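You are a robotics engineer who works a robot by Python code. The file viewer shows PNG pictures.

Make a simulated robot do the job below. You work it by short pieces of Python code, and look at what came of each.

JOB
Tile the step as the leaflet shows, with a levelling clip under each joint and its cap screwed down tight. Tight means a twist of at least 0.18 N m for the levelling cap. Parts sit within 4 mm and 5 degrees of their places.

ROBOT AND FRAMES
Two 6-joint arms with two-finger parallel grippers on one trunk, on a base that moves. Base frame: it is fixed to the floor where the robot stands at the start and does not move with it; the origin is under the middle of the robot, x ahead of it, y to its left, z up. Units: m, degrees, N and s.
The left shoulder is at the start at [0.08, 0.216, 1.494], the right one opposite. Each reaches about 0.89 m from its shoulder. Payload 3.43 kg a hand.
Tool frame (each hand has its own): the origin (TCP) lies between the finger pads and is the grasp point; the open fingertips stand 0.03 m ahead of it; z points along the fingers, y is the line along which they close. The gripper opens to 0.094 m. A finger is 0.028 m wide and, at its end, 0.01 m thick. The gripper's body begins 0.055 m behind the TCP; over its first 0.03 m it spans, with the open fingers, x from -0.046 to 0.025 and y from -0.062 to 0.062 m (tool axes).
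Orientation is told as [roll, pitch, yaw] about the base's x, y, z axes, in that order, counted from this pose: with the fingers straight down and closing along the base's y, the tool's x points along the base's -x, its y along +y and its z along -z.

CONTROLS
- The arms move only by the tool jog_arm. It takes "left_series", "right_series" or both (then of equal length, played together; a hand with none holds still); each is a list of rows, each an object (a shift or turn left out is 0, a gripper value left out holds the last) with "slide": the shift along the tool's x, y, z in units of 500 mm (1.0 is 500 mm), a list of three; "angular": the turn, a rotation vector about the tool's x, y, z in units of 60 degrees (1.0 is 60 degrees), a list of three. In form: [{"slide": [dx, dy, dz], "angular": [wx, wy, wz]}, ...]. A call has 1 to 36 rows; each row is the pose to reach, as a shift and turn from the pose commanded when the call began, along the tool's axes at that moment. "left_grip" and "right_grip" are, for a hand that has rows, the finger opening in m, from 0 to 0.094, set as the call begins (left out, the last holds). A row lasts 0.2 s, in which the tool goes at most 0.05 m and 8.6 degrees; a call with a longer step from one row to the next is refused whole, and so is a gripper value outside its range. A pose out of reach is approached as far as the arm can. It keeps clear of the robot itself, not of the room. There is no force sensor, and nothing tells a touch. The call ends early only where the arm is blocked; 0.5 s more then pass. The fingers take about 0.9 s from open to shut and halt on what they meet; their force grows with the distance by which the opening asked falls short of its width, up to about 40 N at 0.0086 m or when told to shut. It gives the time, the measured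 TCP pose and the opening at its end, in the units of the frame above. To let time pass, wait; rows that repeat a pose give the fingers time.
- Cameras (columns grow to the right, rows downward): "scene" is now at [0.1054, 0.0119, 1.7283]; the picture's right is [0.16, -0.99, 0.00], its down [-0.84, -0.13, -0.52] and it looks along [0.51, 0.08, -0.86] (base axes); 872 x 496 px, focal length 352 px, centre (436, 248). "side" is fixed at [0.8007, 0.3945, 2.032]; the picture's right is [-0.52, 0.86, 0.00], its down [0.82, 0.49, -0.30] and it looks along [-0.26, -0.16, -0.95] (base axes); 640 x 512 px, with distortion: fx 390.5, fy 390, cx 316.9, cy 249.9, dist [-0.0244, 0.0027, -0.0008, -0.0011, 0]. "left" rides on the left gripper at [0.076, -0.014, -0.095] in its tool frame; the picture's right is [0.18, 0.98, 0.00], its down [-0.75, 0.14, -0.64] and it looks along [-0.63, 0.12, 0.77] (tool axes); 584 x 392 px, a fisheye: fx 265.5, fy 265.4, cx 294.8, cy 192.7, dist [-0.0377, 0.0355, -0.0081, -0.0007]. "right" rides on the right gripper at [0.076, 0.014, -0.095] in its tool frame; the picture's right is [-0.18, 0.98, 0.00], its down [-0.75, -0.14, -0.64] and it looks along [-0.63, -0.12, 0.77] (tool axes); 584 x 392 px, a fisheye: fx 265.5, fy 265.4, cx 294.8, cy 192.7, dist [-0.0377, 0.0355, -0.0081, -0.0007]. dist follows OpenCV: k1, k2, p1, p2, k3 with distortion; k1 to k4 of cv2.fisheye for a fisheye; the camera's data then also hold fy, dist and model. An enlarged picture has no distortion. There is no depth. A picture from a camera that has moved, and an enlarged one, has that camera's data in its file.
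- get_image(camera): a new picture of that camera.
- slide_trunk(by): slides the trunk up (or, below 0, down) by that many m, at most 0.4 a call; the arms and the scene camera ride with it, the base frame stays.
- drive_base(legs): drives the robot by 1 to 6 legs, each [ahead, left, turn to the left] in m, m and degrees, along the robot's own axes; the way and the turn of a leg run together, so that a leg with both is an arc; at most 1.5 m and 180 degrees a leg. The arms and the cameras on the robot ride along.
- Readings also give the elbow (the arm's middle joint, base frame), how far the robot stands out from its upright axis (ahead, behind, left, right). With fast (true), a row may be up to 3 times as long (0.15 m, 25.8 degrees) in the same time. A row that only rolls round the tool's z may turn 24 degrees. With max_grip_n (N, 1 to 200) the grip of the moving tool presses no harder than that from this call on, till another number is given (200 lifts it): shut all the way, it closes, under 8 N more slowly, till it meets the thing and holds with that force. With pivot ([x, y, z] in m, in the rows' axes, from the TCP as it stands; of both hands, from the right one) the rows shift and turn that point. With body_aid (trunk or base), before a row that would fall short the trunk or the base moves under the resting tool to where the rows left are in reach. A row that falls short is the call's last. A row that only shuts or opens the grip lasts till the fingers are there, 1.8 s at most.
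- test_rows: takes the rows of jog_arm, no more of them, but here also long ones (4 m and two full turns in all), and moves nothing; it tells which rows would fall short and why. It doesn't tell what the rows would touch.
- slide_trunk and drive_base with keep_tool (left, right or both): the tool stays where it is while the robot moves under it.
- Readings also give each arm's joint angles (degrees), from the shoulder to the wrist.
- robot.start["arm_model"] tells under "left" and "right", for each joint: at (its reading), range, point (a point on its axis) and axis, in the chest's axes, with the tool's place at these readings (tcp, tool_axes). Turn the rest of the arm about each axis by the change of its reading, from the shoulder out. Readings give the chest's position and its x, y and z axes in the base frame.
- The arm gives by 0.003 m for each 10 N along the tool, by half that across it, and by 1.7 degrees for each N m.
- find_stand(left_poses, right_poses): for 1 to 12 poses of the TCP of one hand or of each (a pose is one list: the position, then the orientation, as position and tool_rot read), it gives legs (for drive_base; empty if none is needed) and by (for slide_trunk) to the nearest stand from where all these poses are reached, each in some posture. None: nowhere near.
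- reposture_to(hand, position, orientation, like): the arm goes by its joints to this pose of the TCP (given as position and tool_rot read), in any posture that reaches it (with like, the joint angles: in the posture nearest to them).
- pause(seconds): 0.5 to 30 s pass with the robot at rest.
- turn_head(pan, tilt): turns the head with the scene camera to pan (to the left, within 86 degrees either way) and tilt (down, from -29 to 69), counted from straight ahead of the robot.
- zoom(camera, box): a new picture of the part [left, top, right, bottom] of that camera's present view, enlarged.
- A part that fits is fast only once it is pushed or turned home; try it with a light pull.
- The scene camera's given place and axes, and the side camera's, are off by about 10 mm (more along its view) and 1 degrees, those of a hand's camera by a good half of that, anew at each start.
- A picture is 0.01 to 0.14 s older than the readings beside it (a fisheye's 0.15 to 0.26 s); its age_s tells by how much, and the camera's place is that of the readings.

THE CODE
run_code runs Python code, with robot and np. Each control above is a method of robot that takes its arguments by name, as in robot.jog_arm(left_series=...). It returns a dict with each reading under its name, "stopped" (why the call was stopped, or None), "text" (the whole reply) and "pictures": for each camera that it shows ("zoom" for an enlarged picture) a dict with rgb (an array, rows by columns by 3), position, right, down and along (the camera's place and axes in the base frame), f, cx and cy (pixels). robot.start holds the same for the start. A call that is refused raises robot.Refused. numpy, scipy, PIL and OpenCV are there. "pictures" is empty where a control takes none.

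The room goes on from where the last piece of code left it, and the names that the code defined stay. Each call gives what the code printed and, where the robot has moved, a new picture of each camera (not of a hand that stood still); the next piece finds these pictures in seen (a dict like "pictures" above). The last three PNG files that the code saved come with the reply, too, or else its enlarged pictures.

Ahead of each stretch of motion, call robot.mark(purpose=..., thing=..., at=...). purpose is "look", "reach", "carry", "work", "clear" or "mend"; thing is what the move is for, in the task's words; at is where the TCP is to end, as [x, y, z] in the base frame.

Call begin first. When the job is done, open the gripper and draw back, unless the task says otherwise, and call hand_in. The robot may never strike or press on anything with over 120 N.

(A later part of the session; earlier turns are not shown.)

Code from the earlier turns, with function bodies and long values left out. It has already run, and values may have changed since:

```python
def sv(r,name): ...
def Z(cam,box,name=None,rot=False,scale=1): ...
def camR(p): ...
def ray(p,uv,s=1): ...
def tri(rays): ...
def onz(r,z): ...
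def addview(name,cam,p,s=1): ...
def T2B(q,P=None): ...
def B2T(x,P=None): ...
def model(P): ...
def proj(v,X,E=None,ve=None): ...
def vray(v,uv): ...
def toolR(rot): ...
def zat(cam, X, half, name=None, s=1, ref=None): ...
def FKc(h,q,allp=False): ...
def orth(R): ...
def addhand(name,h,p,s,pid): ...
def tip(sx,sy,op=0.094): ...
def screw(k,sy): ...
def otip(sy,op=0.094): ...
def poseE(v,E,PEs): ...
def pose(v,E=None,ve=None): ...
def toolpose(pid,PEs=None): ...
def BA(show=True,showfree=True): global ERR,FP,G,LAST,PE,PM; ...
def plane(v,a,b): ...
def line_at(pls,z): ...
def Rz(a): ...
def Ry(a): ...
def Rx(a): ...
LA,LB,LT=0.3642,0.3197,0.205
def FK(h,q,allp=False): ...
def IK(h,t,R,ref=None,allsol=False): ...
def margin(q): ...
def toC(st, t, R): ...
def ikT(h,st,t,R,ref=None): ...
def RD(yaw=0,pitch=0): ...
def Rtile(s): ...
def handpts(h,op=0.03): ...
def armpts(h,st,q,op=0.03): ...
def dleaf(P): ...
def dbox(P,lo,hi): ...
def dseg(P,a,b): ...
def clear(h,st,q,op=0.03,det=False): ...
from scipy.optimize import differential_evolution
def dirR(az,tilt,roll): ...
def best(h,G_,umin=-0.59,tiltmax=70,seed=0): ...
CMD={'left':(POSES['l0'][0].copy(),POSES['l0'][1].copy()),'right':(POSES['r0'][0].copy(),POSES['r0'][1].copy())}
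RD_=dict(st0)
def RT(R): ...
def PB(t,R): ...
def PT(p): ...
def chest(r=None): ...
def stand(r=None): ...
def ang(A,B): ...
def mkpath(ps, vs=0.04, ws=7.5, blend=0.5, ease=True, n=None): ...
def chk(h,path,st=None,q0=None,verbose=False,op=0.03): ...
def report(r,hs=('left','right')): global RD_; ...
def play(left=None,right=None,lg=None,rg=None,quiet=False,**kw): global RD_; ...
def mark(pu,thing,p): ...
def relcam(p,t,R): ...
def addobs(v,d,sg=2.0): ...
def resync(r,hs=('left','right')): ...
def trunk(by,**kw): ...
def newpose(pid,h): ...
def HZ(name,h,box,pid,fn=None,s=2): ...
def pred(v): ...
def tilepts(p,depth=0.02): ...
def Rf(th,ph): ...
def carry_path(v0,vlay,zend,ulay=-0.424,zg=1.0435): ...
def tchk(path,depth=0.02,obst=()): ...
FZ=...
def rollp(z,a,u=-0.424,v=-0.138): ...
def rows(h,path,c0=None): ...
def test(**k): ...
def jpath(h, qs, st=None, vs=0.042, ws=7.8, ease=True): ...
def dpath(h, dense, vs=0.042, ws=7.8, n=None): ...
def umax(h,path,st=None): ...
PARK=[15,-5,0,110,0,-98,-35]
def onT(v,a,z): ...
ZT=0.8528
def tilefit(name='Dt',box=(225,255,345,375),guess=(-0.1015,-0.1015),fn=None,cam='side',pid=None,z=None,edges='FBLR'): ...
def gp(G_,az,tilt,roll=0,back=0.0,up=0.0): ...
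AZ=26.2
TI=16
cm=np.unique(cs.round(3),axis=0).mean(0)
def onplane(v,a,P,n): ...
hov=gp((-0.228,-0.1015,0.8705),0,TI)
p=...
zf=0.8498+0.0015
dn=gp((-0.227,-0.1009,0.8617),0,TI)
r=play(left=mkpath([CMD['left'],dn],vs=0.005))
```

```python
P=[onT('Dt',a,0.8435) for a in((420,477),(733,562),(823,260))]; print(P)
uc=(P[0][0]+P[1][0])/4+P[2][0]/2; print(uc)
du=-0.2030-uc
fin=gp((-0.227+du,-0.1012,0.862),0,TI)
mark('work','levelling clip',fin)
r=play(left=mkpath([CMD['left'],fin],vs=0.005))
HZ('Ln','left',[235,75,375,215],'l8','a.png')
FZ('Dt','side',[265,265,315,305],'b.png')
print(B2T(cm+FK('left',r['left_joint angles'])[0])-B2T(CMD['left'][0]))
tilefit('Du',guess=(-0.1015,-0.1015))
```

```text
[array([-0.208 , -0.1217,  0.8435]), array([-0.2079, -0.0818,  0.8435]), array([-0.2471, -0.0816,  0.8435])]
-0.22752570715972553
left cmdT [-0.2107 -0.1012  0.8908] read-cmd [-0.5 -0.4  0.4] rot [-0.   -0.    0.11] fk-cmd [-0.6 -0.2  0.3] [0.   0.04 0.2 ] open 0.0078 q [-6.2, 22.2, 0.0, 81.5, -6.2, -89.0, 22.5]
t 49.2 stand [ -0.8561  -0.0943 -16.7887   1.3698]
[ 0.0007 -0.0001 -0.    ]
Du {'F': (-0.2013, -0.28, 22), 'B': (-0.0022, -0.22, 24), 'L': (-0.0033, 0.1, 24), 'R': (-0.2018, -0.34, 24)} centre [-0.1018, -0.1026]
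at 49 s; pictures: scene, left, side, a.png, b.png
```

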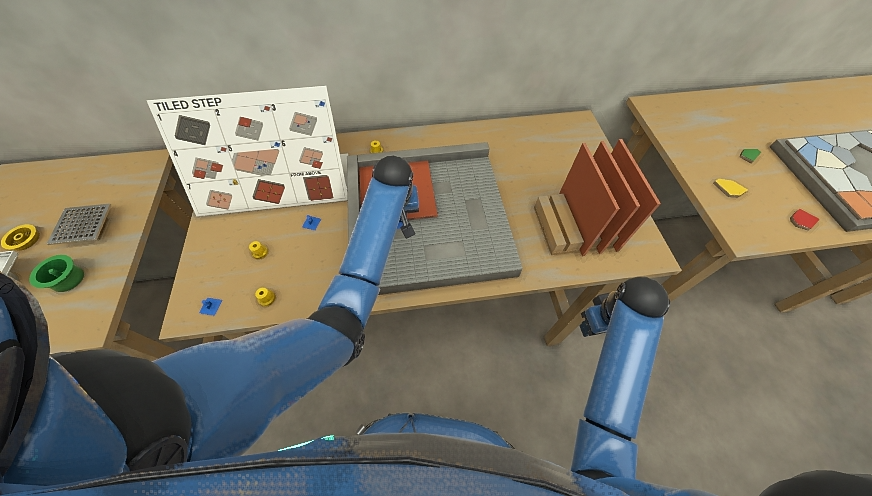

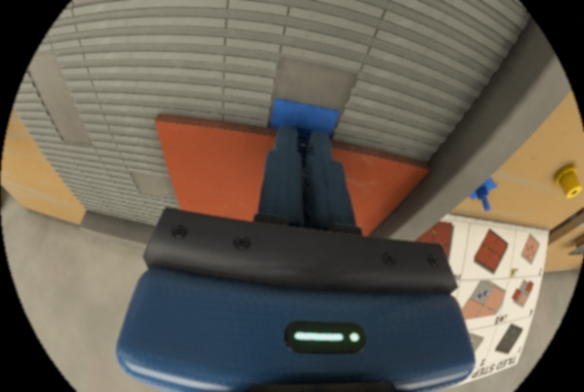

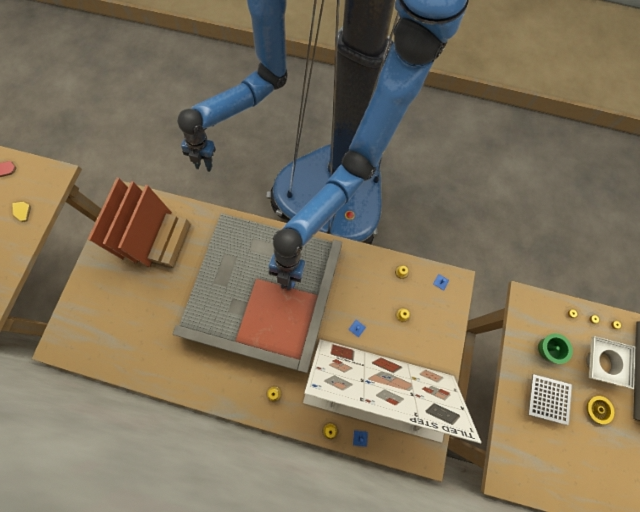

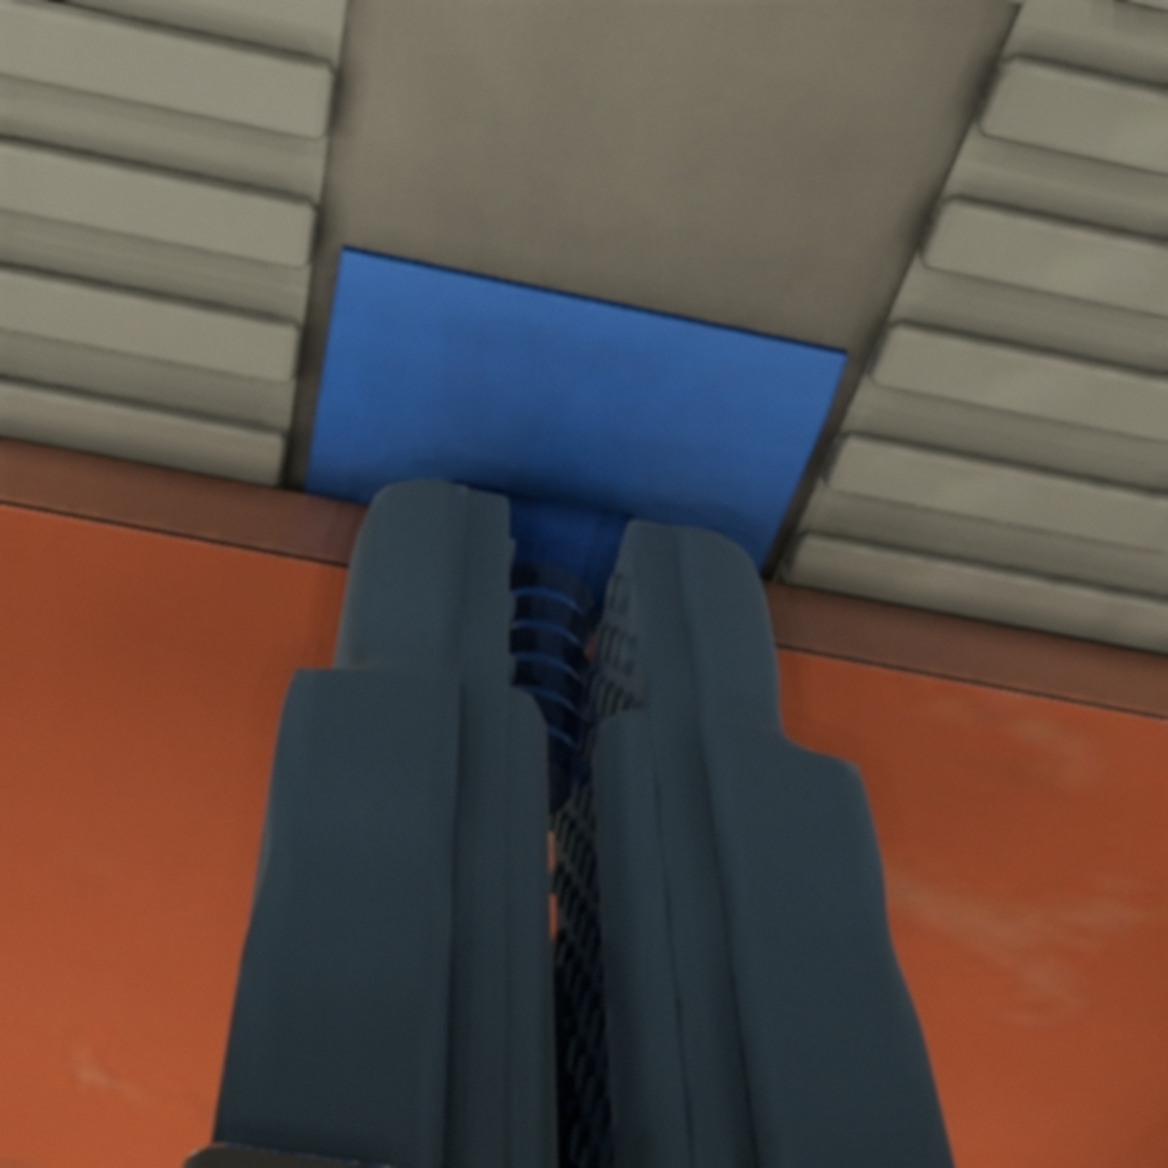

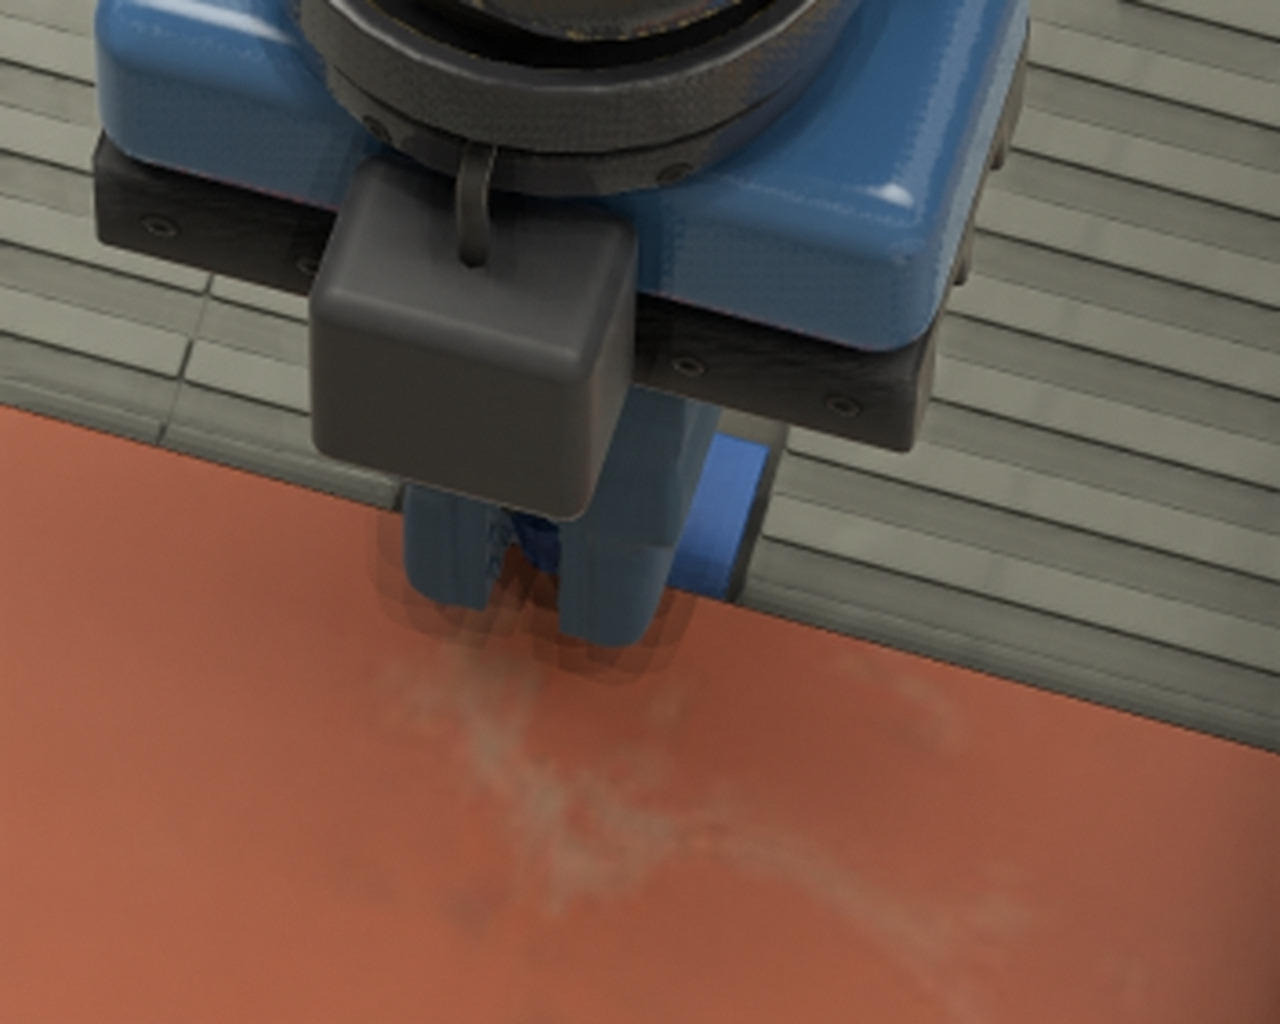

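```python
print('rear corner',onT('Dt',(768,447),0.8435))
c4=[onT('D5',a,0.8015) for a in((769,417),(1037,448),(1019,744),(749,712))]; C4=np.mean(c4,0); e=c4[3]-c4[0]+c4[2]-c4[1]; B4=np.degrees(np.arctan2(e[1],e[0])); print(C4,B4)
def clear(h,st,q,op=0.03,det=False):
    P,r=armpts(h,st,q,op)
    c={'leaf':(dleaf(P)-r).min(),'wall':(0.228-P[:,0]-r).min(),'kerb':(np.minimum(dbox(P,(0,-0.385,0),(0.03,0.03,0.873)),dbox(P,(-0.385,0,0),(0.03,0.03,0.873)))-r).min(),'strut':(dseg(P,(0.105,0.122,0.8),(0.02,0.122,0.975))-r-0.006).min(),
       'k4':(dseg(P,(0.168,0.136,0.8),(0.168,0.136,0.82))-r-0.02).min(),'rack':(dbox(P,(-0.355,-0.657,0),(-0.154,RACKV,1.012))-r).min()}
    return c if det else min(c.values())
RACKV=-0.556
def best2(h,G_,umin,zr=(1.2,1.5),tr=(30,75),roll=180,place=None,ign=(),seed=0,hr=(-100,100)):
    def f(x,det=False):
        st=[umin,x[0],x[1],x[2]]; pen=0; out=[]; cmin=1
        for i,(G1,az) in enumerate([(G_,x[3])]+([(place[0],x[3]+place[1])] if place else [])):
            R=dirR(az,x[4],roll); t=np.array(G1)-R[:,2]*0.02
            tc,Rc=toC(st,t,R); sols=IK(h,tc,Rc,allsol=True)
            if not sols: return 1+np.linalg.norm(tc-Rc[:,2]*LT-[0.08,0.216 if h=='left' else -0.216,0])
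            q=max(sols[:2],key=margin); pen+=0.005*max(0,8-margin(q)); c=clear(h,st,q,0.03,True)
            if i==0: cmin=min(v for k,v in c.items() if k not in ign)
            out.append((q.round(0),{k:round(float(v),3) for k,v in c.items()}))
        if det: return x.round(3),out
        return -cmin+pen
    s=differential_evolution(f,[(-0.33,0.04),hr,zr,(30,110),tr],seed=seed,maxiter=45,popsize=12,tol=1e-4)
    print(h,umin,*f(s.x,True))
for h in('left','right'):
    for um in(-0.59,-0.62):
        best2(h,(C4[0],C4[1],0.826),um,place=((-0.1015,-0.228,0.868),-B4))
```

```text
rear corner [-0.2228 -0.0817  0.8435]
[0.1651 0.2264 0.8015] 9.232810584604765
left -0.59 [  0.005 -28.337   1.492  30.971  33.668] [(array([  29.,   30.,    0.,   31.,  -29.,  -35., -129.]), {'leaf': -0.027, 'wall': 0.039, 'kerb': 0.143, 'strut': 0.022, 'k4': 0.035, 'rack': 0.685}), (array([-37.,  23.,   0.,  51., -35., -76., -84.]), {'leaf': 0.241, 'wall': 0.308, 'kerb': 0.08, 'strut': 0.332, 'k4': 0.412, 'rack': 0.246})]
left -0.62 [  0.018 -40.061   1.472  39.531  45.088] [(array([  39.,   28.,    0.,   34.,  -52.,  -36., -103.]), {'leaf': -0.027, 'wall': 0.038, 'kerb': 0.108, 'strut': -0.021, 'k4': 0.032, 'rack': 0.648}), (array([-28.,  25.,   0.,  48., -45., -83., -72.]), {'leaf': 0.242, 'wall': 0.306, 'kerb': 0.078, 'strut': 0.352, 'k4': 0.414, 'rack': 0.209})]
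right -0.59 [-0.308 66.268  1.242 69.197 57.648] [(array([ 27.,  43.,   0.,  43.,  41., -40., 129.]), {'leaf': 0.005, 'wall': 0.034, 'kerb': 0.04, 'strut': 0.005, 'k4': 0.005, 'rack': 0.275}), (array([ 89., -27.,   0., 139.,  58., -96., 112.]), {'leaf': 0.249, 'wall': 0.303, 'kerb': 0.075, 'strut': 0.36, 'k4': 0.42, 'rack': 0.124})]
right -0.62 [-0.283 66.613  1.208 69.602 58.061] [(array([ 32.,  44.,   0.,  47.,  41., -47., 129.]), {'leaf': 0.004, 'wall': 0.034, 'kerb': 0.03, 'strut': 0.004, 'k4': 0.004, 'rack': 0.277}), (array([  93.,  -17.,    0.,  139.,   61., -104.,  119.]), {'leaf': 0.249, 'wall': 0.303, 'kerb': 0.075, 'strut': 0.36, 'k4': 0.42, 'rack': 0.123})]
at 49 s; pictures: none, as the robot has not moved
```

```python
for h,hr in(('left',(-100,-20)),('right',(10,100))):
    for um in(-0.59,-0.62):
        for roll in(180,0):
            print('roll',roll,end=' '); best2(h,(C4[0],C4[1],0.826),um,zr=(1.1,1.5),roll=roll,hr=hr,seed=1)
```

```text
roll 180 left -0.59 [ -0.323 -63.283   1.1    85.74   42.978] [(array([  99.,   56.,    0.,   52.,  -32.,  -79., -132.]), {'leaf': 0.013, 'wall': 0.013, 'kerb': 0.014, 'strut': 0.039, 'k4': 0.013, 'rack': 0.224})]
roll 0 left -0.59 [ -0.327 -62.897   1.154  80.895  50.524] [(array([ 98.,  48.,   0.,  54., -37., -67.,  50.]), {'leaf': 0.019, 'wall': 0.019, 'kerb': 0.019, 'strut': 0.025, 'k4': 0.019, 'rack': 0.244})]
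roll 180 left -0.62 [ -0.302 -64.853   1.1    88.687  44.563] [(array([  97.,   61.,    0.,   40.,  -37.,  -76., -123.]), {'leaf': 0.011, 'wall': 0.011, 'kerb': 0.034, 'strut': 0.04, 'k4': 0.011, 'rack': 0.24})]
roll 0 left -0.62 [ -0.33  -64.216   1.107  81.27   50.81 ] [(array([ 99.,  57.,   0.,  45., -38., -67.,  51.]), {'leaf': 0.018, 'wall': 0.019, 'kerb': 0.019, 'strut': 0.026, 'k4': 0.018, 'rack': 0.218})]
roll 180 right -0.59 [-0.302 66.076  1.1   85.549 42.887] [(array([ 29.,  59.,   0.,  46.,  32., -76., 132.]), {'leaf': 0.013, 'wall': 0.013, 'kerb': 0.024, 'strut': 0.039, 'k4': 0.013, 'rack': 0.205})]
roll 0 right -0.59 [-0.329 62.949  1.102 79.425 49.41 ] [(array([ 23.,  58.,   0.,  43.,  33., -64., -44.]), {'leaf': 0.02, 'wall': 0.02, 'kerb': 0.022, 'strut': 0.022, 'k4': 0.02, 'rack': 0.169})]
roll 180 right -0.62 [-0.297 72.449  1.101 88.635 44.546] [(array([ 40.,  62.,   0.,  39.,  37., -75., 123.]), {'leaf': 0.011, 'wall': 0.011, 'kerb': 0.036, 'strut': 0.04, 'k4': 0.011, 'rack': 0.237})]
roll 0 right -0.62 [-0.327 69.982  1.1   80.999 50.581] [(array([ 34.,  60.,   0.,  40.,  37., -65., -51.]), {'leaf': 0.019, 'wall': 0.019, 'kerb': 0.025, 'strut': 0.025, 'k4': 0.019, 'rack': 0.199})]
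at 49 s; pictures: none, as the robot has not moved
```

```python
for h,hr in(('left',(-100,-20)),('right',(10,100))):
    for zr,ign,roll in(((1.2,1.5),(),180),((1.2,1.5),('k4',),180),((1.2,1.5),(),0),((1.3,1.5),('k4',),180)):
        print('roll',roll,ign,end=' '); best2(h,(C4[0],C4[1],0.835),-0.60,zr=zr,roll=roll,hr=hr,ign=ign,seed=1)
```

```text
roll 180 () left -0.6 [ -0.298 -66.065   1.2    86.746  48.977] [(array([  99.,   52.,    0.,   41.,  -42.,  -65., -117.]), {'leaf': 0.013, 'wall': 0.013, 'kerb': 0.062, 'strut': 0.037, 'k4': 0.013, 'rack': 0.282})]
roll 180 ('k4',) left -0.6 [ -0.327 -62.932   1.2    79.724  56.42 ] [(array([  97.,   47.,    0.,   46.,  -46.,  -56., -121.]), {'leaf': 0.021, 'wall': 0.021, 'kerb': 0.039, 'strut': 0.021, 'k4': 0.003, 'rack': 0.268})]
roll 0 () left -0.6 [ -0.325 -63.737   1.202  80.938  54.681] [(array([ 98.,  48.,   0.,  44., -45., -58.,  59.]), {'leaf': 0.019, 'wall': 0.02, 'kerb': 0.046, 'strut': 0.025, 'k4': 0.019, 'rack': 0.269})]
roll 180 ('k4',) left -0.6 [ -0.224 -70.265   1.3    82.131  62.198] [(array([ 97.,  42.,   0.,  33., -66., -53., -92.]), {'leaf': 0.019, 'wall': 0.019, 'kerb': 0.056, 'strut': 0.019, 'k4': -0.007, 'rack': 0.374})]
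roll 180 () right -0.6 [-0.276 67.379  1.2   86.696 48.95 ] [(array([ 34.,  52.,   0.,  40.,  42., -65., 118.]), {'leaf': 0.013, 'wall': 0.013, 'kerb': 0.063, 'strut': 0.037, 'k4': 0.013, 'rack': 0.28})]
roll 180 ('k4',) right -0.6 [-0.328 70.304  1.204 79.71  56.389] [(array([ 34.,  51.,   0.,  37.,  47., -52., 119.]), {'leaf': 0.022, 'wall': 0.021, 'kerb': 0.051, 'strut': 0.021, 'k4': 0.003, 'rack': 0.25})]
roll 0 () right -0.6 [-0.312 66.989  1.2   80.181 55.279] [(array([ 31.,  52.,   0.,  38.,  45., -53., -60.]), {'leaf': 0.02, 'wall': 0.02, 'kerb': 0.053, 'strut': 0.023, 'k4': 0.02, 'rack': 0.25})]
roll 180 ('k4',) right -0.6 [-0.229 69.52   1.301 82.188 62.319] [(array([ 43.,  43.,   0.,  31.,  67., -52.,  91.]), {'leaf': 0.02, 'wall': 0.019, 'kerb': 0.058, 'strut': 0.019, 'k4': -0.007, 'rack': 0.373})]
at 49 s; pictures: none, as the robot has not moved
```

```python
B1=[-0.60,-0.30,-66,1.37]
def viaStand(stA,t,R,stB=None):   # pose at stand stA -> same chest-frame pose at the present stand
    stB=stB or stand(); tc,Rc=toC(stA,t,R); C=Rz(stB[2]); return (np.array([stB[0],stB[1],stB[3]])+C@tc,C@Rc)
tE,RE=np.array([0.03,-0.11,1.12]),dirR(75,49,180)
qE=ikT('left',B1,tE,RE,np.array([80,30,0,80,-50,-80,-110])); print(qE,viaStand(B1,tE,RE)[0])
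up1=gp((-0.203,-0.1012,0.862),0,TI,back=0.035); up2=PB((-0.25,-0.07,0.965),dirR(6,20,-8))
q2=ikT('left',stand(),*PT(up2),np.array(RD_['left_joint angles']))
dense=jpath('left',[q2,qE])
pl=mkpath([CMD['left'],up1]+dense[::4]+[dense[-1]],vs=[0.018,0.035]+[0.046]*30,ws=8.4)
chk('left',pl); print([PT(p)[0].round(2).tolist() for p in pl[::3]])
# sweep of the arms during the drive
for s in np.linspace(0,1,6):
    st=list(np.array(stand())*(1-s)+np.array(B1)*s)
    print(round(s,1),{k:round(float(v),2) for k,v in clear('left',st,qE,0.03,True).items()},'right max u',round(float(armpts('right',st,np.array(PARK,float))[0][:,0].max()),2))
if test(left=pl):
    mark('clear','levelling clip',up1)
    play(left=[CMD['left']],lg=0.03,max_grip_n=200)
    mark('reach','levelling clip',gp((C4[0],C4[1],0.828),86,49,180))
    r=play(left=pl)
    FZ('Dt','side',[260,260,320,310],'b.png'); FZ('St','scene',[375,195,435,245],'c.png',pid='s1')
```

```text
[  70.0577   15.5412    0.      125.4187  -49.7154 -110.7535 -140.4575] [-0.5884  0.5069  1.1198]
left rows 23 margin 4.2 max dq 9 {'leaf': 0.176, 'wall': 0.413, 'kerb': 0.072, 'strut': 0.217, 'k4': 0.384, 'rack': 0.402} end q [  70.   16.    0.  125.  -50. -111. -140.]
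[[-0.21, -0.1, 0.9], [-0.24, -0.08, 0.95], [-0.23, 0.03, 0.98], [-0.24, 0.16, 1.01], [-0.28, 0.28, 1.04], [-0.35, 0.39, 1.06], [-0.46, 0.46, 1.09], [-0.57, 0.5, 1.12]]
0.0 {'leaf': 0.54, 'wall': 0.69, 'kerb': 0.29, 'strut': 0.58, 'k4': 0.75, 'rack': 0.74} right max u -0.52
0.2 {'leaf': 0.42, 'wall': 0.56, 'kerb': 0.19, 'strut': 0.45, 'k4': 0.63, 'rack': 0.64} right max u -0.54
0.4 {'leaf': 0.3, 'wall': 0.45, 'kerb': 0.12, 'strut': 0.32, 'k4': 0.51, 'rack': 0.53} right max u -0.57
0.6 {'leaf': 0.2, 'wall': 0.34, 'kerb': 0.12, 'strut': 0.21, 'k4': 0.4, 'rack': 0.43} right max u -0.6
0.8 {'leaf': 0.11, 'wall': 0.24, 'kerb': 0.18, 'strut': 0.14, 'k4': 0.33, 'rack': 0.33} right max u -0.64
1.0 {'leaf': 0.13, 'wall': 0.16, 'kerb': 0.21, 'strut': 0.23, 'k4': 0.36, 'rack': 0.23} right max u -0.67
every row is in reach
left cmdT [-0.2107 -0.1012  0.8908] read-cmd [-0.2 -1.1 -1.3] rot [-0.   -0.    0.11] fk-cmd [ 0.5 -0.2 -0.3] [-0.04 -0.02  0.18] open 0.0296 q [-6.2, 22.2, 0.0, 81.4, -6.2, -88.8, 22.5]
t 50.1 stand [ -0.855   -0.0941 -16.7887   1.3701]
left cmdT [-0.5883  0.5069  1.12  ] read-cmd [-1.1  2.4 -0.5] rot [-0.1  -0.19  0.05] fk-cmd [-0.9  1.9 -0.5] [-0.22 -0.2  -0.06] open 0.0296 q [70.6, 15.6, 0.0, 125.4, -49.1, -110.7, -140.6]
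t 55.1 stand [ -0.8549  -0.0941 -16.7944   1.3701]
at 55 s; pictures: scene, left, side, b.png, c.png
```

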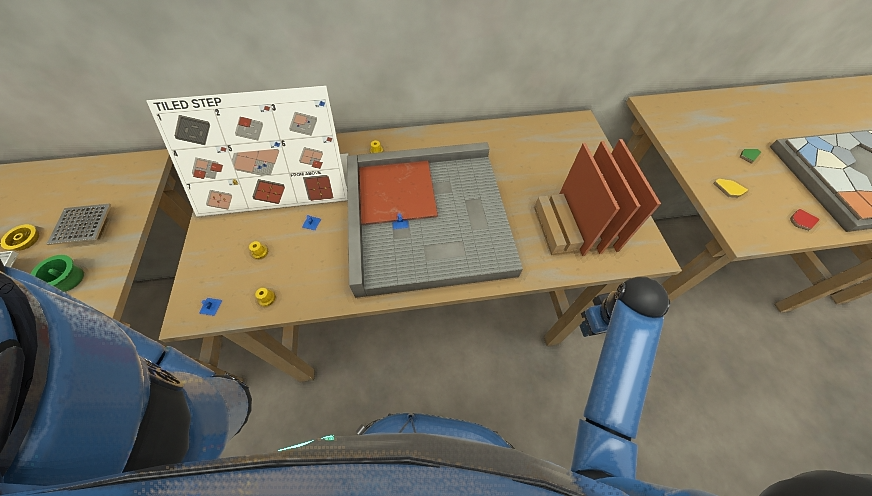

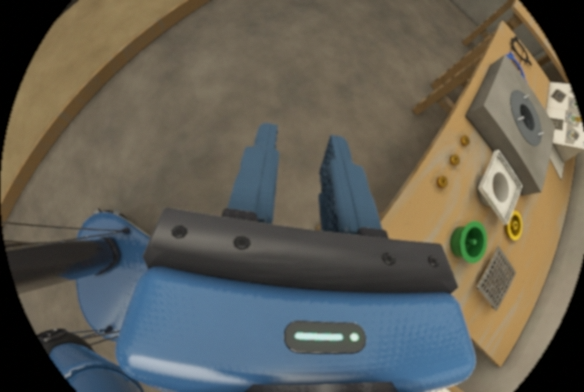

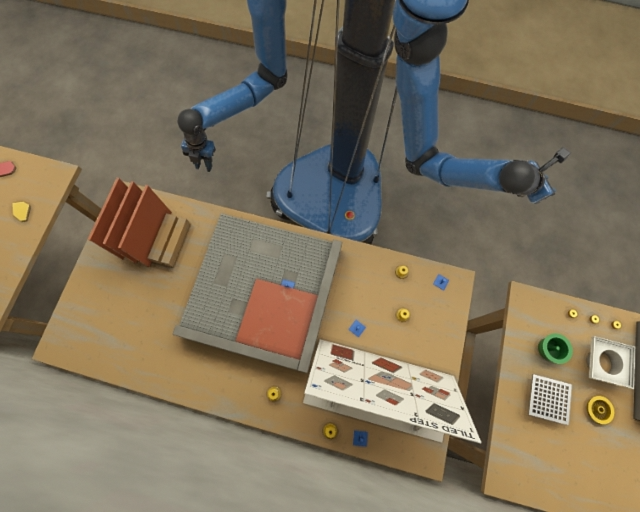

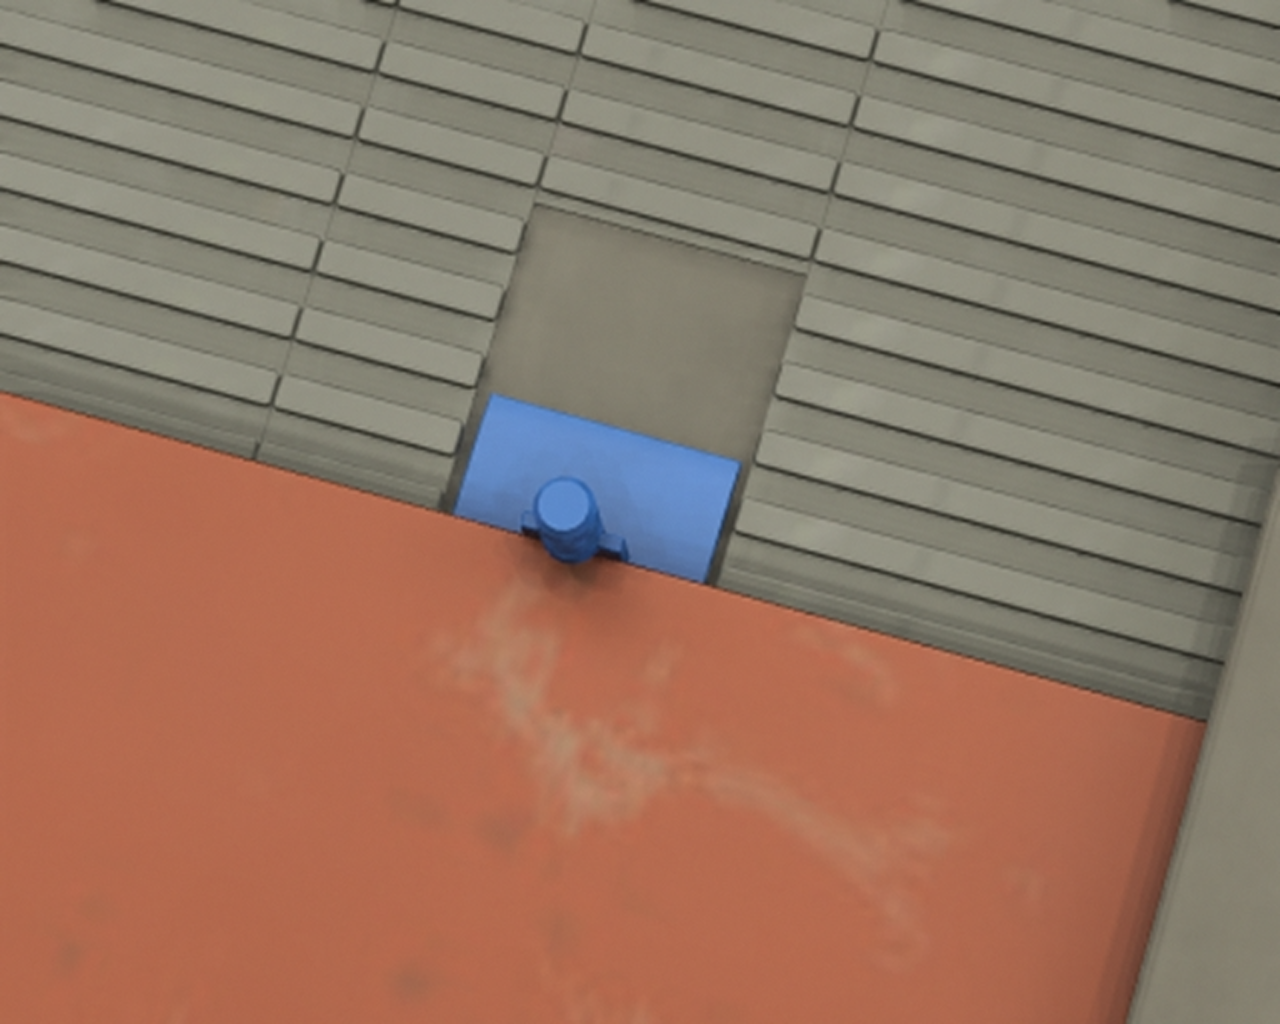

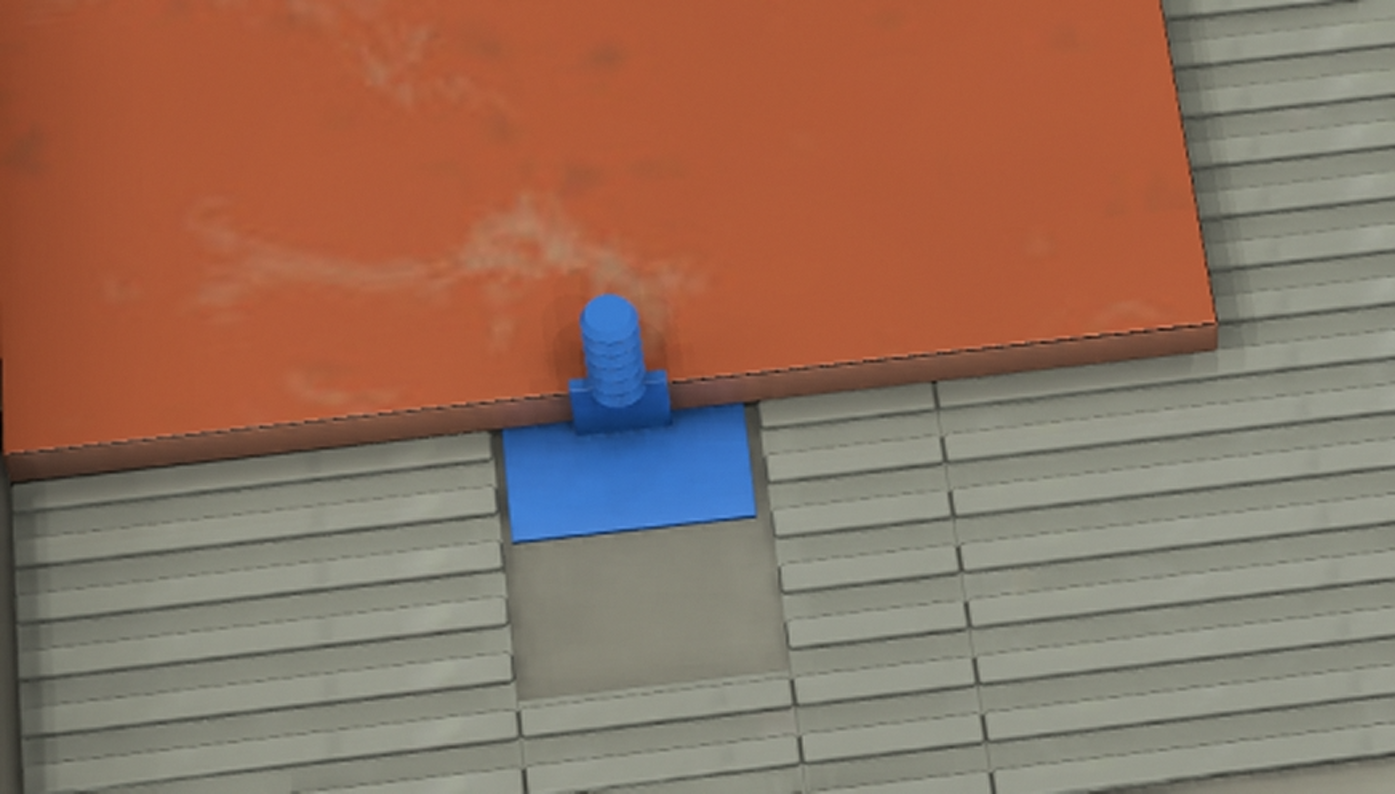

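```python
def arc(target,st=None):
    st=st or stand(); th=target[2]-st[2]; d=Rz(-st[2]-th/2)@np.array([target[0]-st[0],target[1]-st[1],0]); h=np.radians(th)/2
    if abs(h)>1e-6: d*=h/np.sin(h)
    return [float(d[0]),float(d[1]),float(th)]
def drive(legs,**kw):
    c0,C0=chest(); r=robot.drive_base(legs=legs,**kw); c1,C1=chest(r)
    for h in CMD:
        f=FK(h,r[h+'_joint angles']); CMD[h]=((c1+C1@f[0]+np.array(r[h+'_position']))/2,C1@f[1])
    report(r); print(r['robot x, y, heading']); return r
leg=arc([-0.645,-0.295,-66]); print(leg)
mark('reach','levelling clip',gp((C4[0],C4[1],0.828),86,49,180))
r=drive([leg])
```

```text
[0.2994558843872047, -0.012255946977607284, -49.2055937437558]
left cmdT [-0.0154 -0.1091  1.1187] read-cmd [ 0.8 -0.3  0.2] rot [ 0.02 -0.19 -0.03] fk-cmd [-0.8  0.3 -0.2] [0. 0. 0.] open 0.0296 q [70.5, 15.5, 0.0, 125.3, -49.4, -110.6, -140.5]
right cmdT [-0.762  -0.797   0.8478] read-cmd [ 0.7 -0.3 -0.4] rot [ 0.03 -0.02 -0.07] fk-cmd [-0.7  0.3  0.4] [0. 0. 0.] open 0.0303 q [14.8, -5.0, 0.0, 109.8, -0.1, -97.8, -34.9]
t 58.2 stand [ -0.6479  -0.2945 -66.6031   1.3697]
[0.2561, -0.1368, -49.7]
at 58 s; pictures: scene, right, left, side
```

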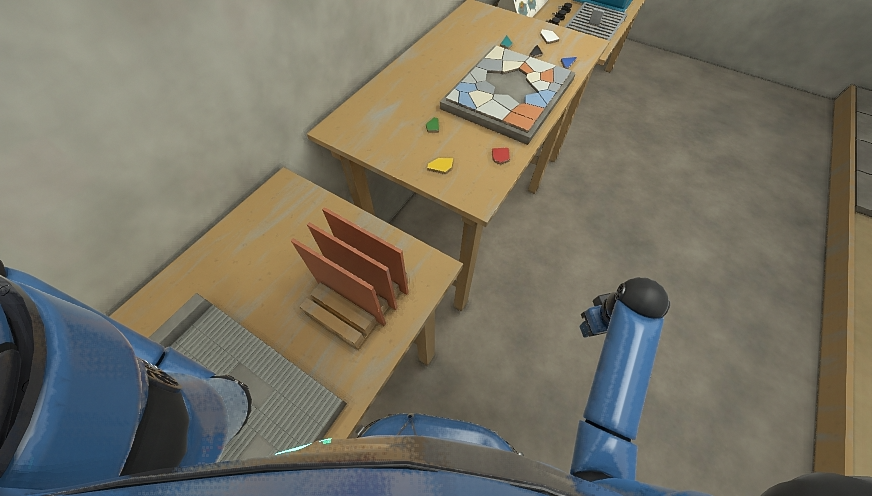

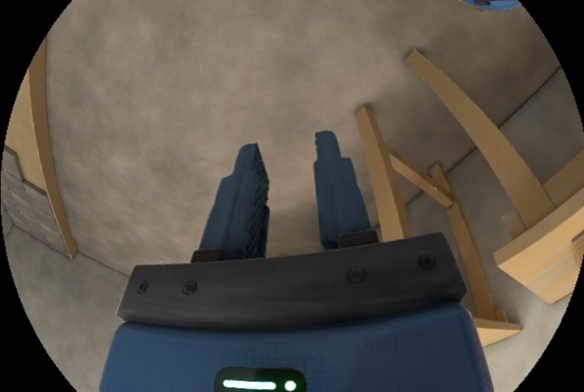

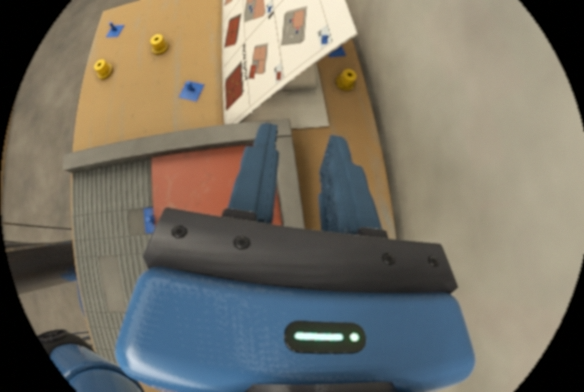

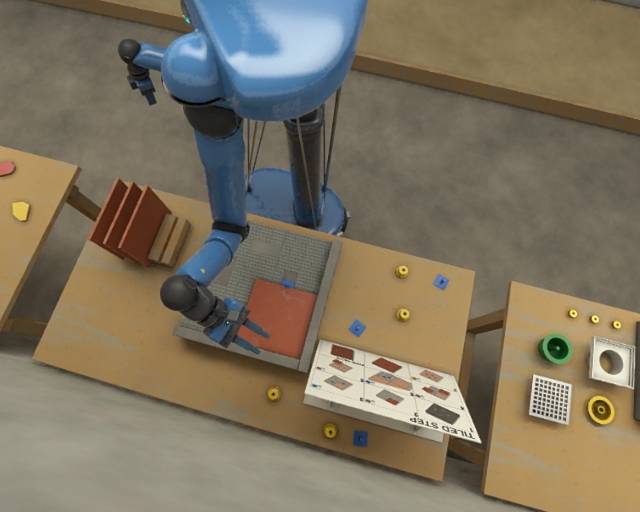

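```python
HZ('Lo','left',[130,5,400,235],'l9','a.png'); pred('Lo')
_clear0=clear
def clear(h,st,q,op=0.03,det=False):
    c=_clear0(h,st,q,op,True); P,r=armpts(h,st,q,op); n=len(handpts(h)); 
    c['elbow-bed']=(dbox(P[n:],(-0.406,-0.406,0),(0,0,0.88))-r[n:]).min(); c['k3']=(dseg(P,(0.1113,-0.052,0.8),(0.1113,-0.052,0.82))-r-0.018).min()
    return c if det else min(c.values())
def gc(G_,az,tilt,roll=180): 
    R=dirR(az,tilt,roll); return np.array(G_)-R[:,2]*0.02,R
for st in ([-0.648,-0.2945,-66.6,1.12],[-0.60,-0.2945,-66.6,1.2],[-0.60,-0.31,-66.6,1.17],[-0.59,-0.32,-64,1.19]):
    for az,ti in((86,49),(83,50),(86,46)):
        q=ikT('left',st,*gc((C4[0],C4[1],0.835),az,ti),np.array([99,52,0,41,-42,-65,-117]))
        print(st,az,ti,None if q is None else (q.round(0),{k:round(float(v),3) for k,v in clear('left',st,q,0.025,True).items()}))
```

```text
Lo {'corner': (674, 783), 'lwBL': (727, 705), 'lwBR': (735, 759), 'wcorner': (678, 764), 'pB_BL': (548, 1102), 'pB_FL': (458, 1115), 'pL_BL': (376, 970), 'pL_BR': (384, 1060), 'pL_FL': (149, 997), 'pL_FR': (154, 1091), 'TaBL': (119, 897), 'TbBL': (156, 902), 'c1a': (345, 606), 'c1b': (369, 545), 'c1c': (438, 568), 'c1d': (414, 628), 'c2a': (310, 217), 'c2b': (274, 163), 'c2c': (335, 140), 'c2d': (370, 193), 'c3b': (1, 202), 'k2': (199, 331), 'k3': (887, 861), 'k4': (928, 543), 'lbase': (853, 727), 'lfBL': (453, 101), 'lfBR': (526, 752), 'lfTR': (963, 363), 's1': (373, 553), 's2': (302, 121)}
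[-0.648, -0.2945, -66.6, 1.12] 86 49 (array([  97.,   66.,    0.,   27.,  -43.,  -66., -116.]), {'leaf': 0.007, 'wall': 0.014, 'kerb': 0.063, 'strut': 0.037, 'k4': 0.013, 'rack': 0.251, 'elbow-bed': 0.053, 'k3': 0.117})
[-0.648, -0.2945, -66.6, 1.12] 83 50 (array([  98.,   62.,    0.,   35.,  -41.,  -67., -121.]), {'leaf': 0.008, 'wall': 0.017, 'kerb': 0.048, 'strut': 0.033, 'k4': 0.012, 'rack': 0.251, 'elbow-bed': 0.031, 'k3': 0.11})
[-0.648, -0.2945, -66.6, 1.12] 86 46 (array([  98.,   69.,    0.,   22.,  -40.,  -66., -117.]), {'leaf': -0.001, 'wall': 0.013, 'kerb': 0.077, 'strut': 0.04, 'k4': 0.018, 'rack': 0.251, 'elbow-bed': 0.069, 'k3': 0.13})
[-0.6, -0.2945, -66.6, 1.2] 86 49 (array([ 100.,   51.,    0.,   42.,  -42.,  -66., -119.]), {'leaf': 0.012, 'wall': 0.014, 'kerb': 0.06, 'strut': 0.037, 'k4': 0.013, 'rack': 0.283, 'elbow-bed': 0.048, 'k3': 0.114})
[-0.6, -0.2945, -66.6, 1.2] 83 50 (array([ 100.,   48.,    0.,   47.,  -40.,  -64., -122.]), {'leaf': 0.011, 'wall': 0.017, 'kerb': 0.051, 'strut': 0.033, 'k4': 0.012, 'rack': 0.283, 'elbow-bed': 0.037, 'k3': 0.11})
[-0.6, -0.2945, -66.6, 1.2] 86 46 (array([ 100.,   52.,    0.,   41.,  -38.,  -67., -121.]), {'leaf': 0.005, 'wall': 0.013, 'kerb': 0.067, 'strut': 0.04, 'k4': 0.018, 'rack': 0.283, 'elbow-bed': 0.056, 'k3': 0.124})
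[-0.6, -0.31, -66.6, 1.17] 86 49 (array([ 101.,   53.,    0.,   43.,  -40.,  -67., -122.]), {'leaf': 0.016, 'wall': 0.014, 'kerb': 0.049, 'strut': 0.037, 'k4': 0.013, 'rack': 0.254, 'elbow-bed': 0.034, 'k3': 0.108})
[-0.6, -0.31, -66.6, 1.17] 83 50 (array([ 101.,   51.,    0.,   47.,  -39.,  -66., -126.]), {'leaf': 0.015, 'wall': 0.017, 'kerb': 0.041, 'strut': 0.033, 'k4': 0.012, 'rack': 0.254, 'elbow-bed': 0.023, 'k3': 0.104})
[-0.6, -0.31, -66.6, 1.17] 86 46 (array([ 101.,   55.,    0.,   42.,  -37.,  -68., -123.]), {'leaf': 0.009, 'wall': 0.013, 'kerb': 0.057, 'strut': 0.04, 'k4': 0.018, 'rack': 0.254, 'elbow-bed': 0.043, 'k3': 0.117})
[-0.59, -0.32, -64, 1.19] 86 49 (array([  99.,   51.,    0.,   44.,  -40.,  -66., -121.]), {'leaf': 0.016, 'wall': 0.014, 'kerb': 0.054, 'strut': 0.037, 'k4': 0.013, 'rack': 0.264, 'elbow-bed': 0.041, 'k3': 0.11})
[-0.59, -0.32, -64, 1.19] 83 50 (array([  99.,   49.,    0.,   48.,  -39.,  -64., -125.]), {'leaf': 0.015, 'wall': 0.017, 'kerb': 0.046, 'strut': 0.033, 'k4': 0.012, 'rack': 0.264, 'elbow-bed': 0.03, 'k3': 0.106})
[-0.59, -0.32, -64, 1.19] 86 46 (array([  99.,   52.,    0.,   43.,  -37.,  -67., -123.]), {'leaf': 0.009, 'wall': 0.013, 'kerb': 0.061, 'strut': 0.04, 'k4': 0.018, 'rack': 0.264, 'elbow-bed': 0.049, 'k3': 0.119})
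at 58 s; pictures: a.png
```

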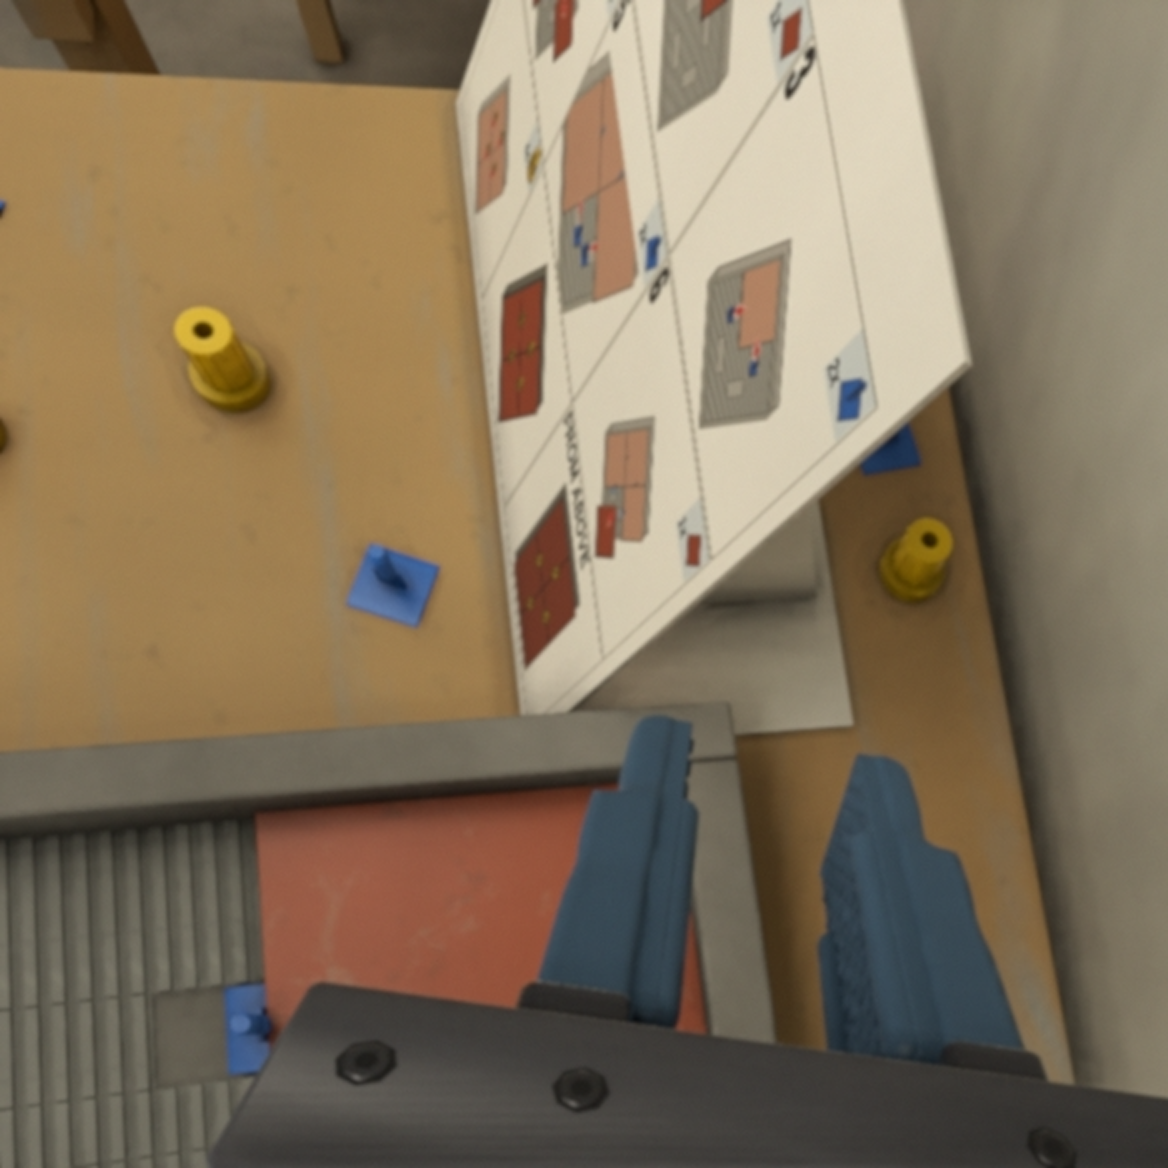

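```python
LF0=np.array([-0.0755,0.038,0.802])
B1=[-0.597,-0.32,-65,1.3697]; DZ=0.18
t_in,R_in=np.array([0.152,0.105,0.935]),dirR(85,50,180)
qn=np.array(RD_['left_joint angles'])
def cl(st,q): return {k:round(float(v),3) for k,v in clear('left',st,q,0.025,True).items() if v<0.06}
print('after drive',cl(B1,qn))
t0,R0=FK('left',qn); t0=np.array([B1[0],B1[1],B1[3]])+Rz(B1[2])@t0; R0=Rz(B1[2])@R0
for p in mkpath([(t0,R0),(np.array([0.125,-0.03,1.12]),dirR(82,50,180)),(t_in+[0,0,DZ],R_in)]):
    qn=ikT('left',B1,*p,qn); print(p[0].round(3),qn.round(0),cl(B1,qn))
for dz in np.linspace(0,DZ,7): print(round(dz,2),cl(B1[:3]+[B1[3]-dz],qn))
BL=B1[:3]+[B1[3]-DZ]; tg,Rg_=gc((C4[0],C4[1],0.835),85,50)
for p in mkpath([(t_in,R_in),(tg-Rg_[:,2]*0.035+[0,0,0.005],Rg_),(tg,Rg_)],vs=0.02):
    qn=ikT('left',BL,*p,qn); print(p[0].round(3),qn.round(0),cl(BL,qn))
```

```text
after drive {}
[ 0.038 -0.108  1.119] [  71.   17.    0.  123.  -49. -110. -140.] {}
[ 0.062 -0.086  1.119] [  74.   21.    0.  117.  -48. -107. -139.] {}
[ 0.089 -0.063  1.119] [  76.   25.    0.  110.  -47. -105. -137.] {}
[ 0.115 -0.039  1.12 ] [  78.   29.    0.  102.  -47. -102. -134.] {}
[ 0.129 -0.008  1.119] [  81.   32.    0.   96.  -45.  -99. -133.] {'leaf': 0.053, 'wall': 0.051}
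[0.136 0.026 1.118] [  84.   35.    0.   91.  -44.  -96. -133.] {'leaf': 0.05, 'wall': 0.043}
[0.143 0.061 1.117] [  88.   38.    0.   86.  -42.  -93. -133.] {'leaf': 0.055, 'wall': 0.036}
[0.15  0.093 1.115] [  90.   41.    0.   80.  -41.  -89. -132.] {'wall': 0.029}
[0.152 0.105 1.115] [  91.   42.    0.   77.  -41.  -88. -132.] {'wall': 0.026}
0.0 {'wall': 0.026}
0.03 {'leaf': 0.046, 'wall': 0.026}
0.06 {'leaf': 0.025, 'wall': 0.026}
0.09 {'leaf': 0.019, 'wall': 0.026}
0.12 {'leaf': 0.02, 'wall': 0.026}
0.15 {'leaf': 0.024, 'wall': 0.026, 'elbow-bed': 0.044}
0.18 {'leaf': 0.036, 'wall': 0.026, 'kerb': 0.053, 'elbow-bed': 0.014}
[0.153 0.11  0.931] [  92.   42.    0.   76.  -41.  -87. -131.] {'leaf': 0.037, 'wall': 0.026, 'kerb': 0.052, 'elbow-bed': 0.015}
[0.154 0.123 0.921] [  93.   43.    0.   73.  -40.  -85. -130.] {'leaf': 0.04, 'wall': 0.024, 'kerb': 0.052, 'k4': 0.053, 'elbow-bed': 0.018}
[0.156 0.138 0.91 ] [  94.   43.    0.   69.  -40.  -82. -129.] {'leaf': 0.044, 'wall': 0.022, 'kerb': 0.052, 'strut': 0.058, 'k4': 0.044, 'elbow-bed': 0.022}
[0.158 0.153 0.899] [  95.   45.    0.   65.  -40.  -79. -128.] {'leaf': 0.042, 'wall': 0.021, 'kerb': 0.051, 'strut': 0.049, 'k4': 0.039, 'elbow-bed': 0.024}
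[0.159 0.167 0.888] [  96.   46.    0.   61.  -40.  -75. -127.] {'leaf': 0.035, 'wall': 0.019, 'kerb': 0.052, 'strut': 0.041, 'k4': 0.038, 'elbow-bed': 0.027}
[0.161 0.182 0.877] [  97.   48.    0.   56.  -40.  -72. -126.] {'leaf': 0.028, 'wall': 0.017, 'kerb': 0.053, 'strut': 0.037, 'k4': 0.037, 'elbow-bed': 0.031}
[0.162 0.195 0.864] [  98.   49.    0.   50.  -40.  -69. -124.] {'leaf': 0.022, 'wall': 0.016, 'kerb': 0.054, 'strut': 0.036, 'k4': 0.03, 'elbow-bed': 0.036}
[0.163 0.207 0.852] [  99.   51.    0.   44.  -41.  -65. -121.] {'leaf': 0.017, 'wall': 0.015, 'kerb': 0.055, 'strut': 0.035, 'k4': 0.016, 'elbow-bed': 0.042}
[0.164 0.211 0.848] [  99.   52.    0.   41.  -41.  -63. -120.] {'leaf': 0.015, 'wall': 0.015, 'kerb': 0.056, 'strut': 0.035, 'k4': 0.011, 'elbow-bed': 0.045}
at 58 s; pictures: none, as the robot has not moved
```

```python
mark('reach','levelling clip',PB(tg,Rg_))
r=drive([arc(B1)])
st=stand()
if not r['stopped'] and abs(st[0]-B1[0])<0.012:
    p=mkpath([CMD['left'],PB((0.125,-0.03,1.12),dirR(82,50,180)),PB(t_in+[0,0,DZ],R_in)],vs=0.04)
    chk('left',p,op=0.025)
    if test(left=p):
        r=play(left=p,lg=0.028)
        HZ('Lp','left',[150,5,420,235],'l10','a.png'); pred('Lp')
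```

```text
left cmdT [ 0.0327 -0.1185  1.1181] read-cmd [ 1.2  0.3 -0.6] rot [-0.1  -0.1   0.01] fk-cmd [-1.2 -0.3  0.6] [0. 0. 0.] open 0.0296 q [70.5, 15.5, 0.0, 125.3, -49.4, -110.6, -140.5]
right cmdT [-0.6955 -0.8271  0.8479] read-cmd [ 0.4 -0.1 -0.7] rot [ 0.04 -0.    0.03] fk-cmd [-0.4  0.1  0.7] [0. 0. 0.] open 0.0303 q [14.8, -5.0, 0.0, 109.8, -0.1, -97.8, -34.8]
t 59.8 stand [ -0.5945  -0.3225 -64.9991   1.3705]
[0.3123, -0.1435, -48.1]
left rows 9 margin 5.4 max dq 7 {'leaf': 0.05, 'wall': 0.026, 'kerb': 0.191, 'strut': 0.153, 'k4': 0.248, 'rack': 0.219, 'elbow-bed': 0.105, 'k3': 0.253} end q [  92.   42.    0.   78.  -41.  -88. -132.]
every row is in reach
left cmdT [0.152 0.105 1.115] read-cmd [-0.6 -0.1  0.9] rot [-0.01 -0.06  0.03] fk-cmd [-0.   0.4  1.9] [ 0.08 -0.09 -0.07] open 0.0276 q [91.5, 41.8, 0.0, 77.5, -40.8, -87.9, -131.9]
t 62.1 stand [ -0.5961  -0.3218 -65.0114   1.3704]
Lp {'lwBL': (262, 1157), 'c1c': (37, 878), 'c2c': (49, 379), 'c2d': (73, 442), 'k4': (598, 938), 'lbase': (482, 1124), 'lfBL': (189, 354), 'lfBR': (80, 1113)}
at 62 s; pictures: scene, right, left, side, a.png
```

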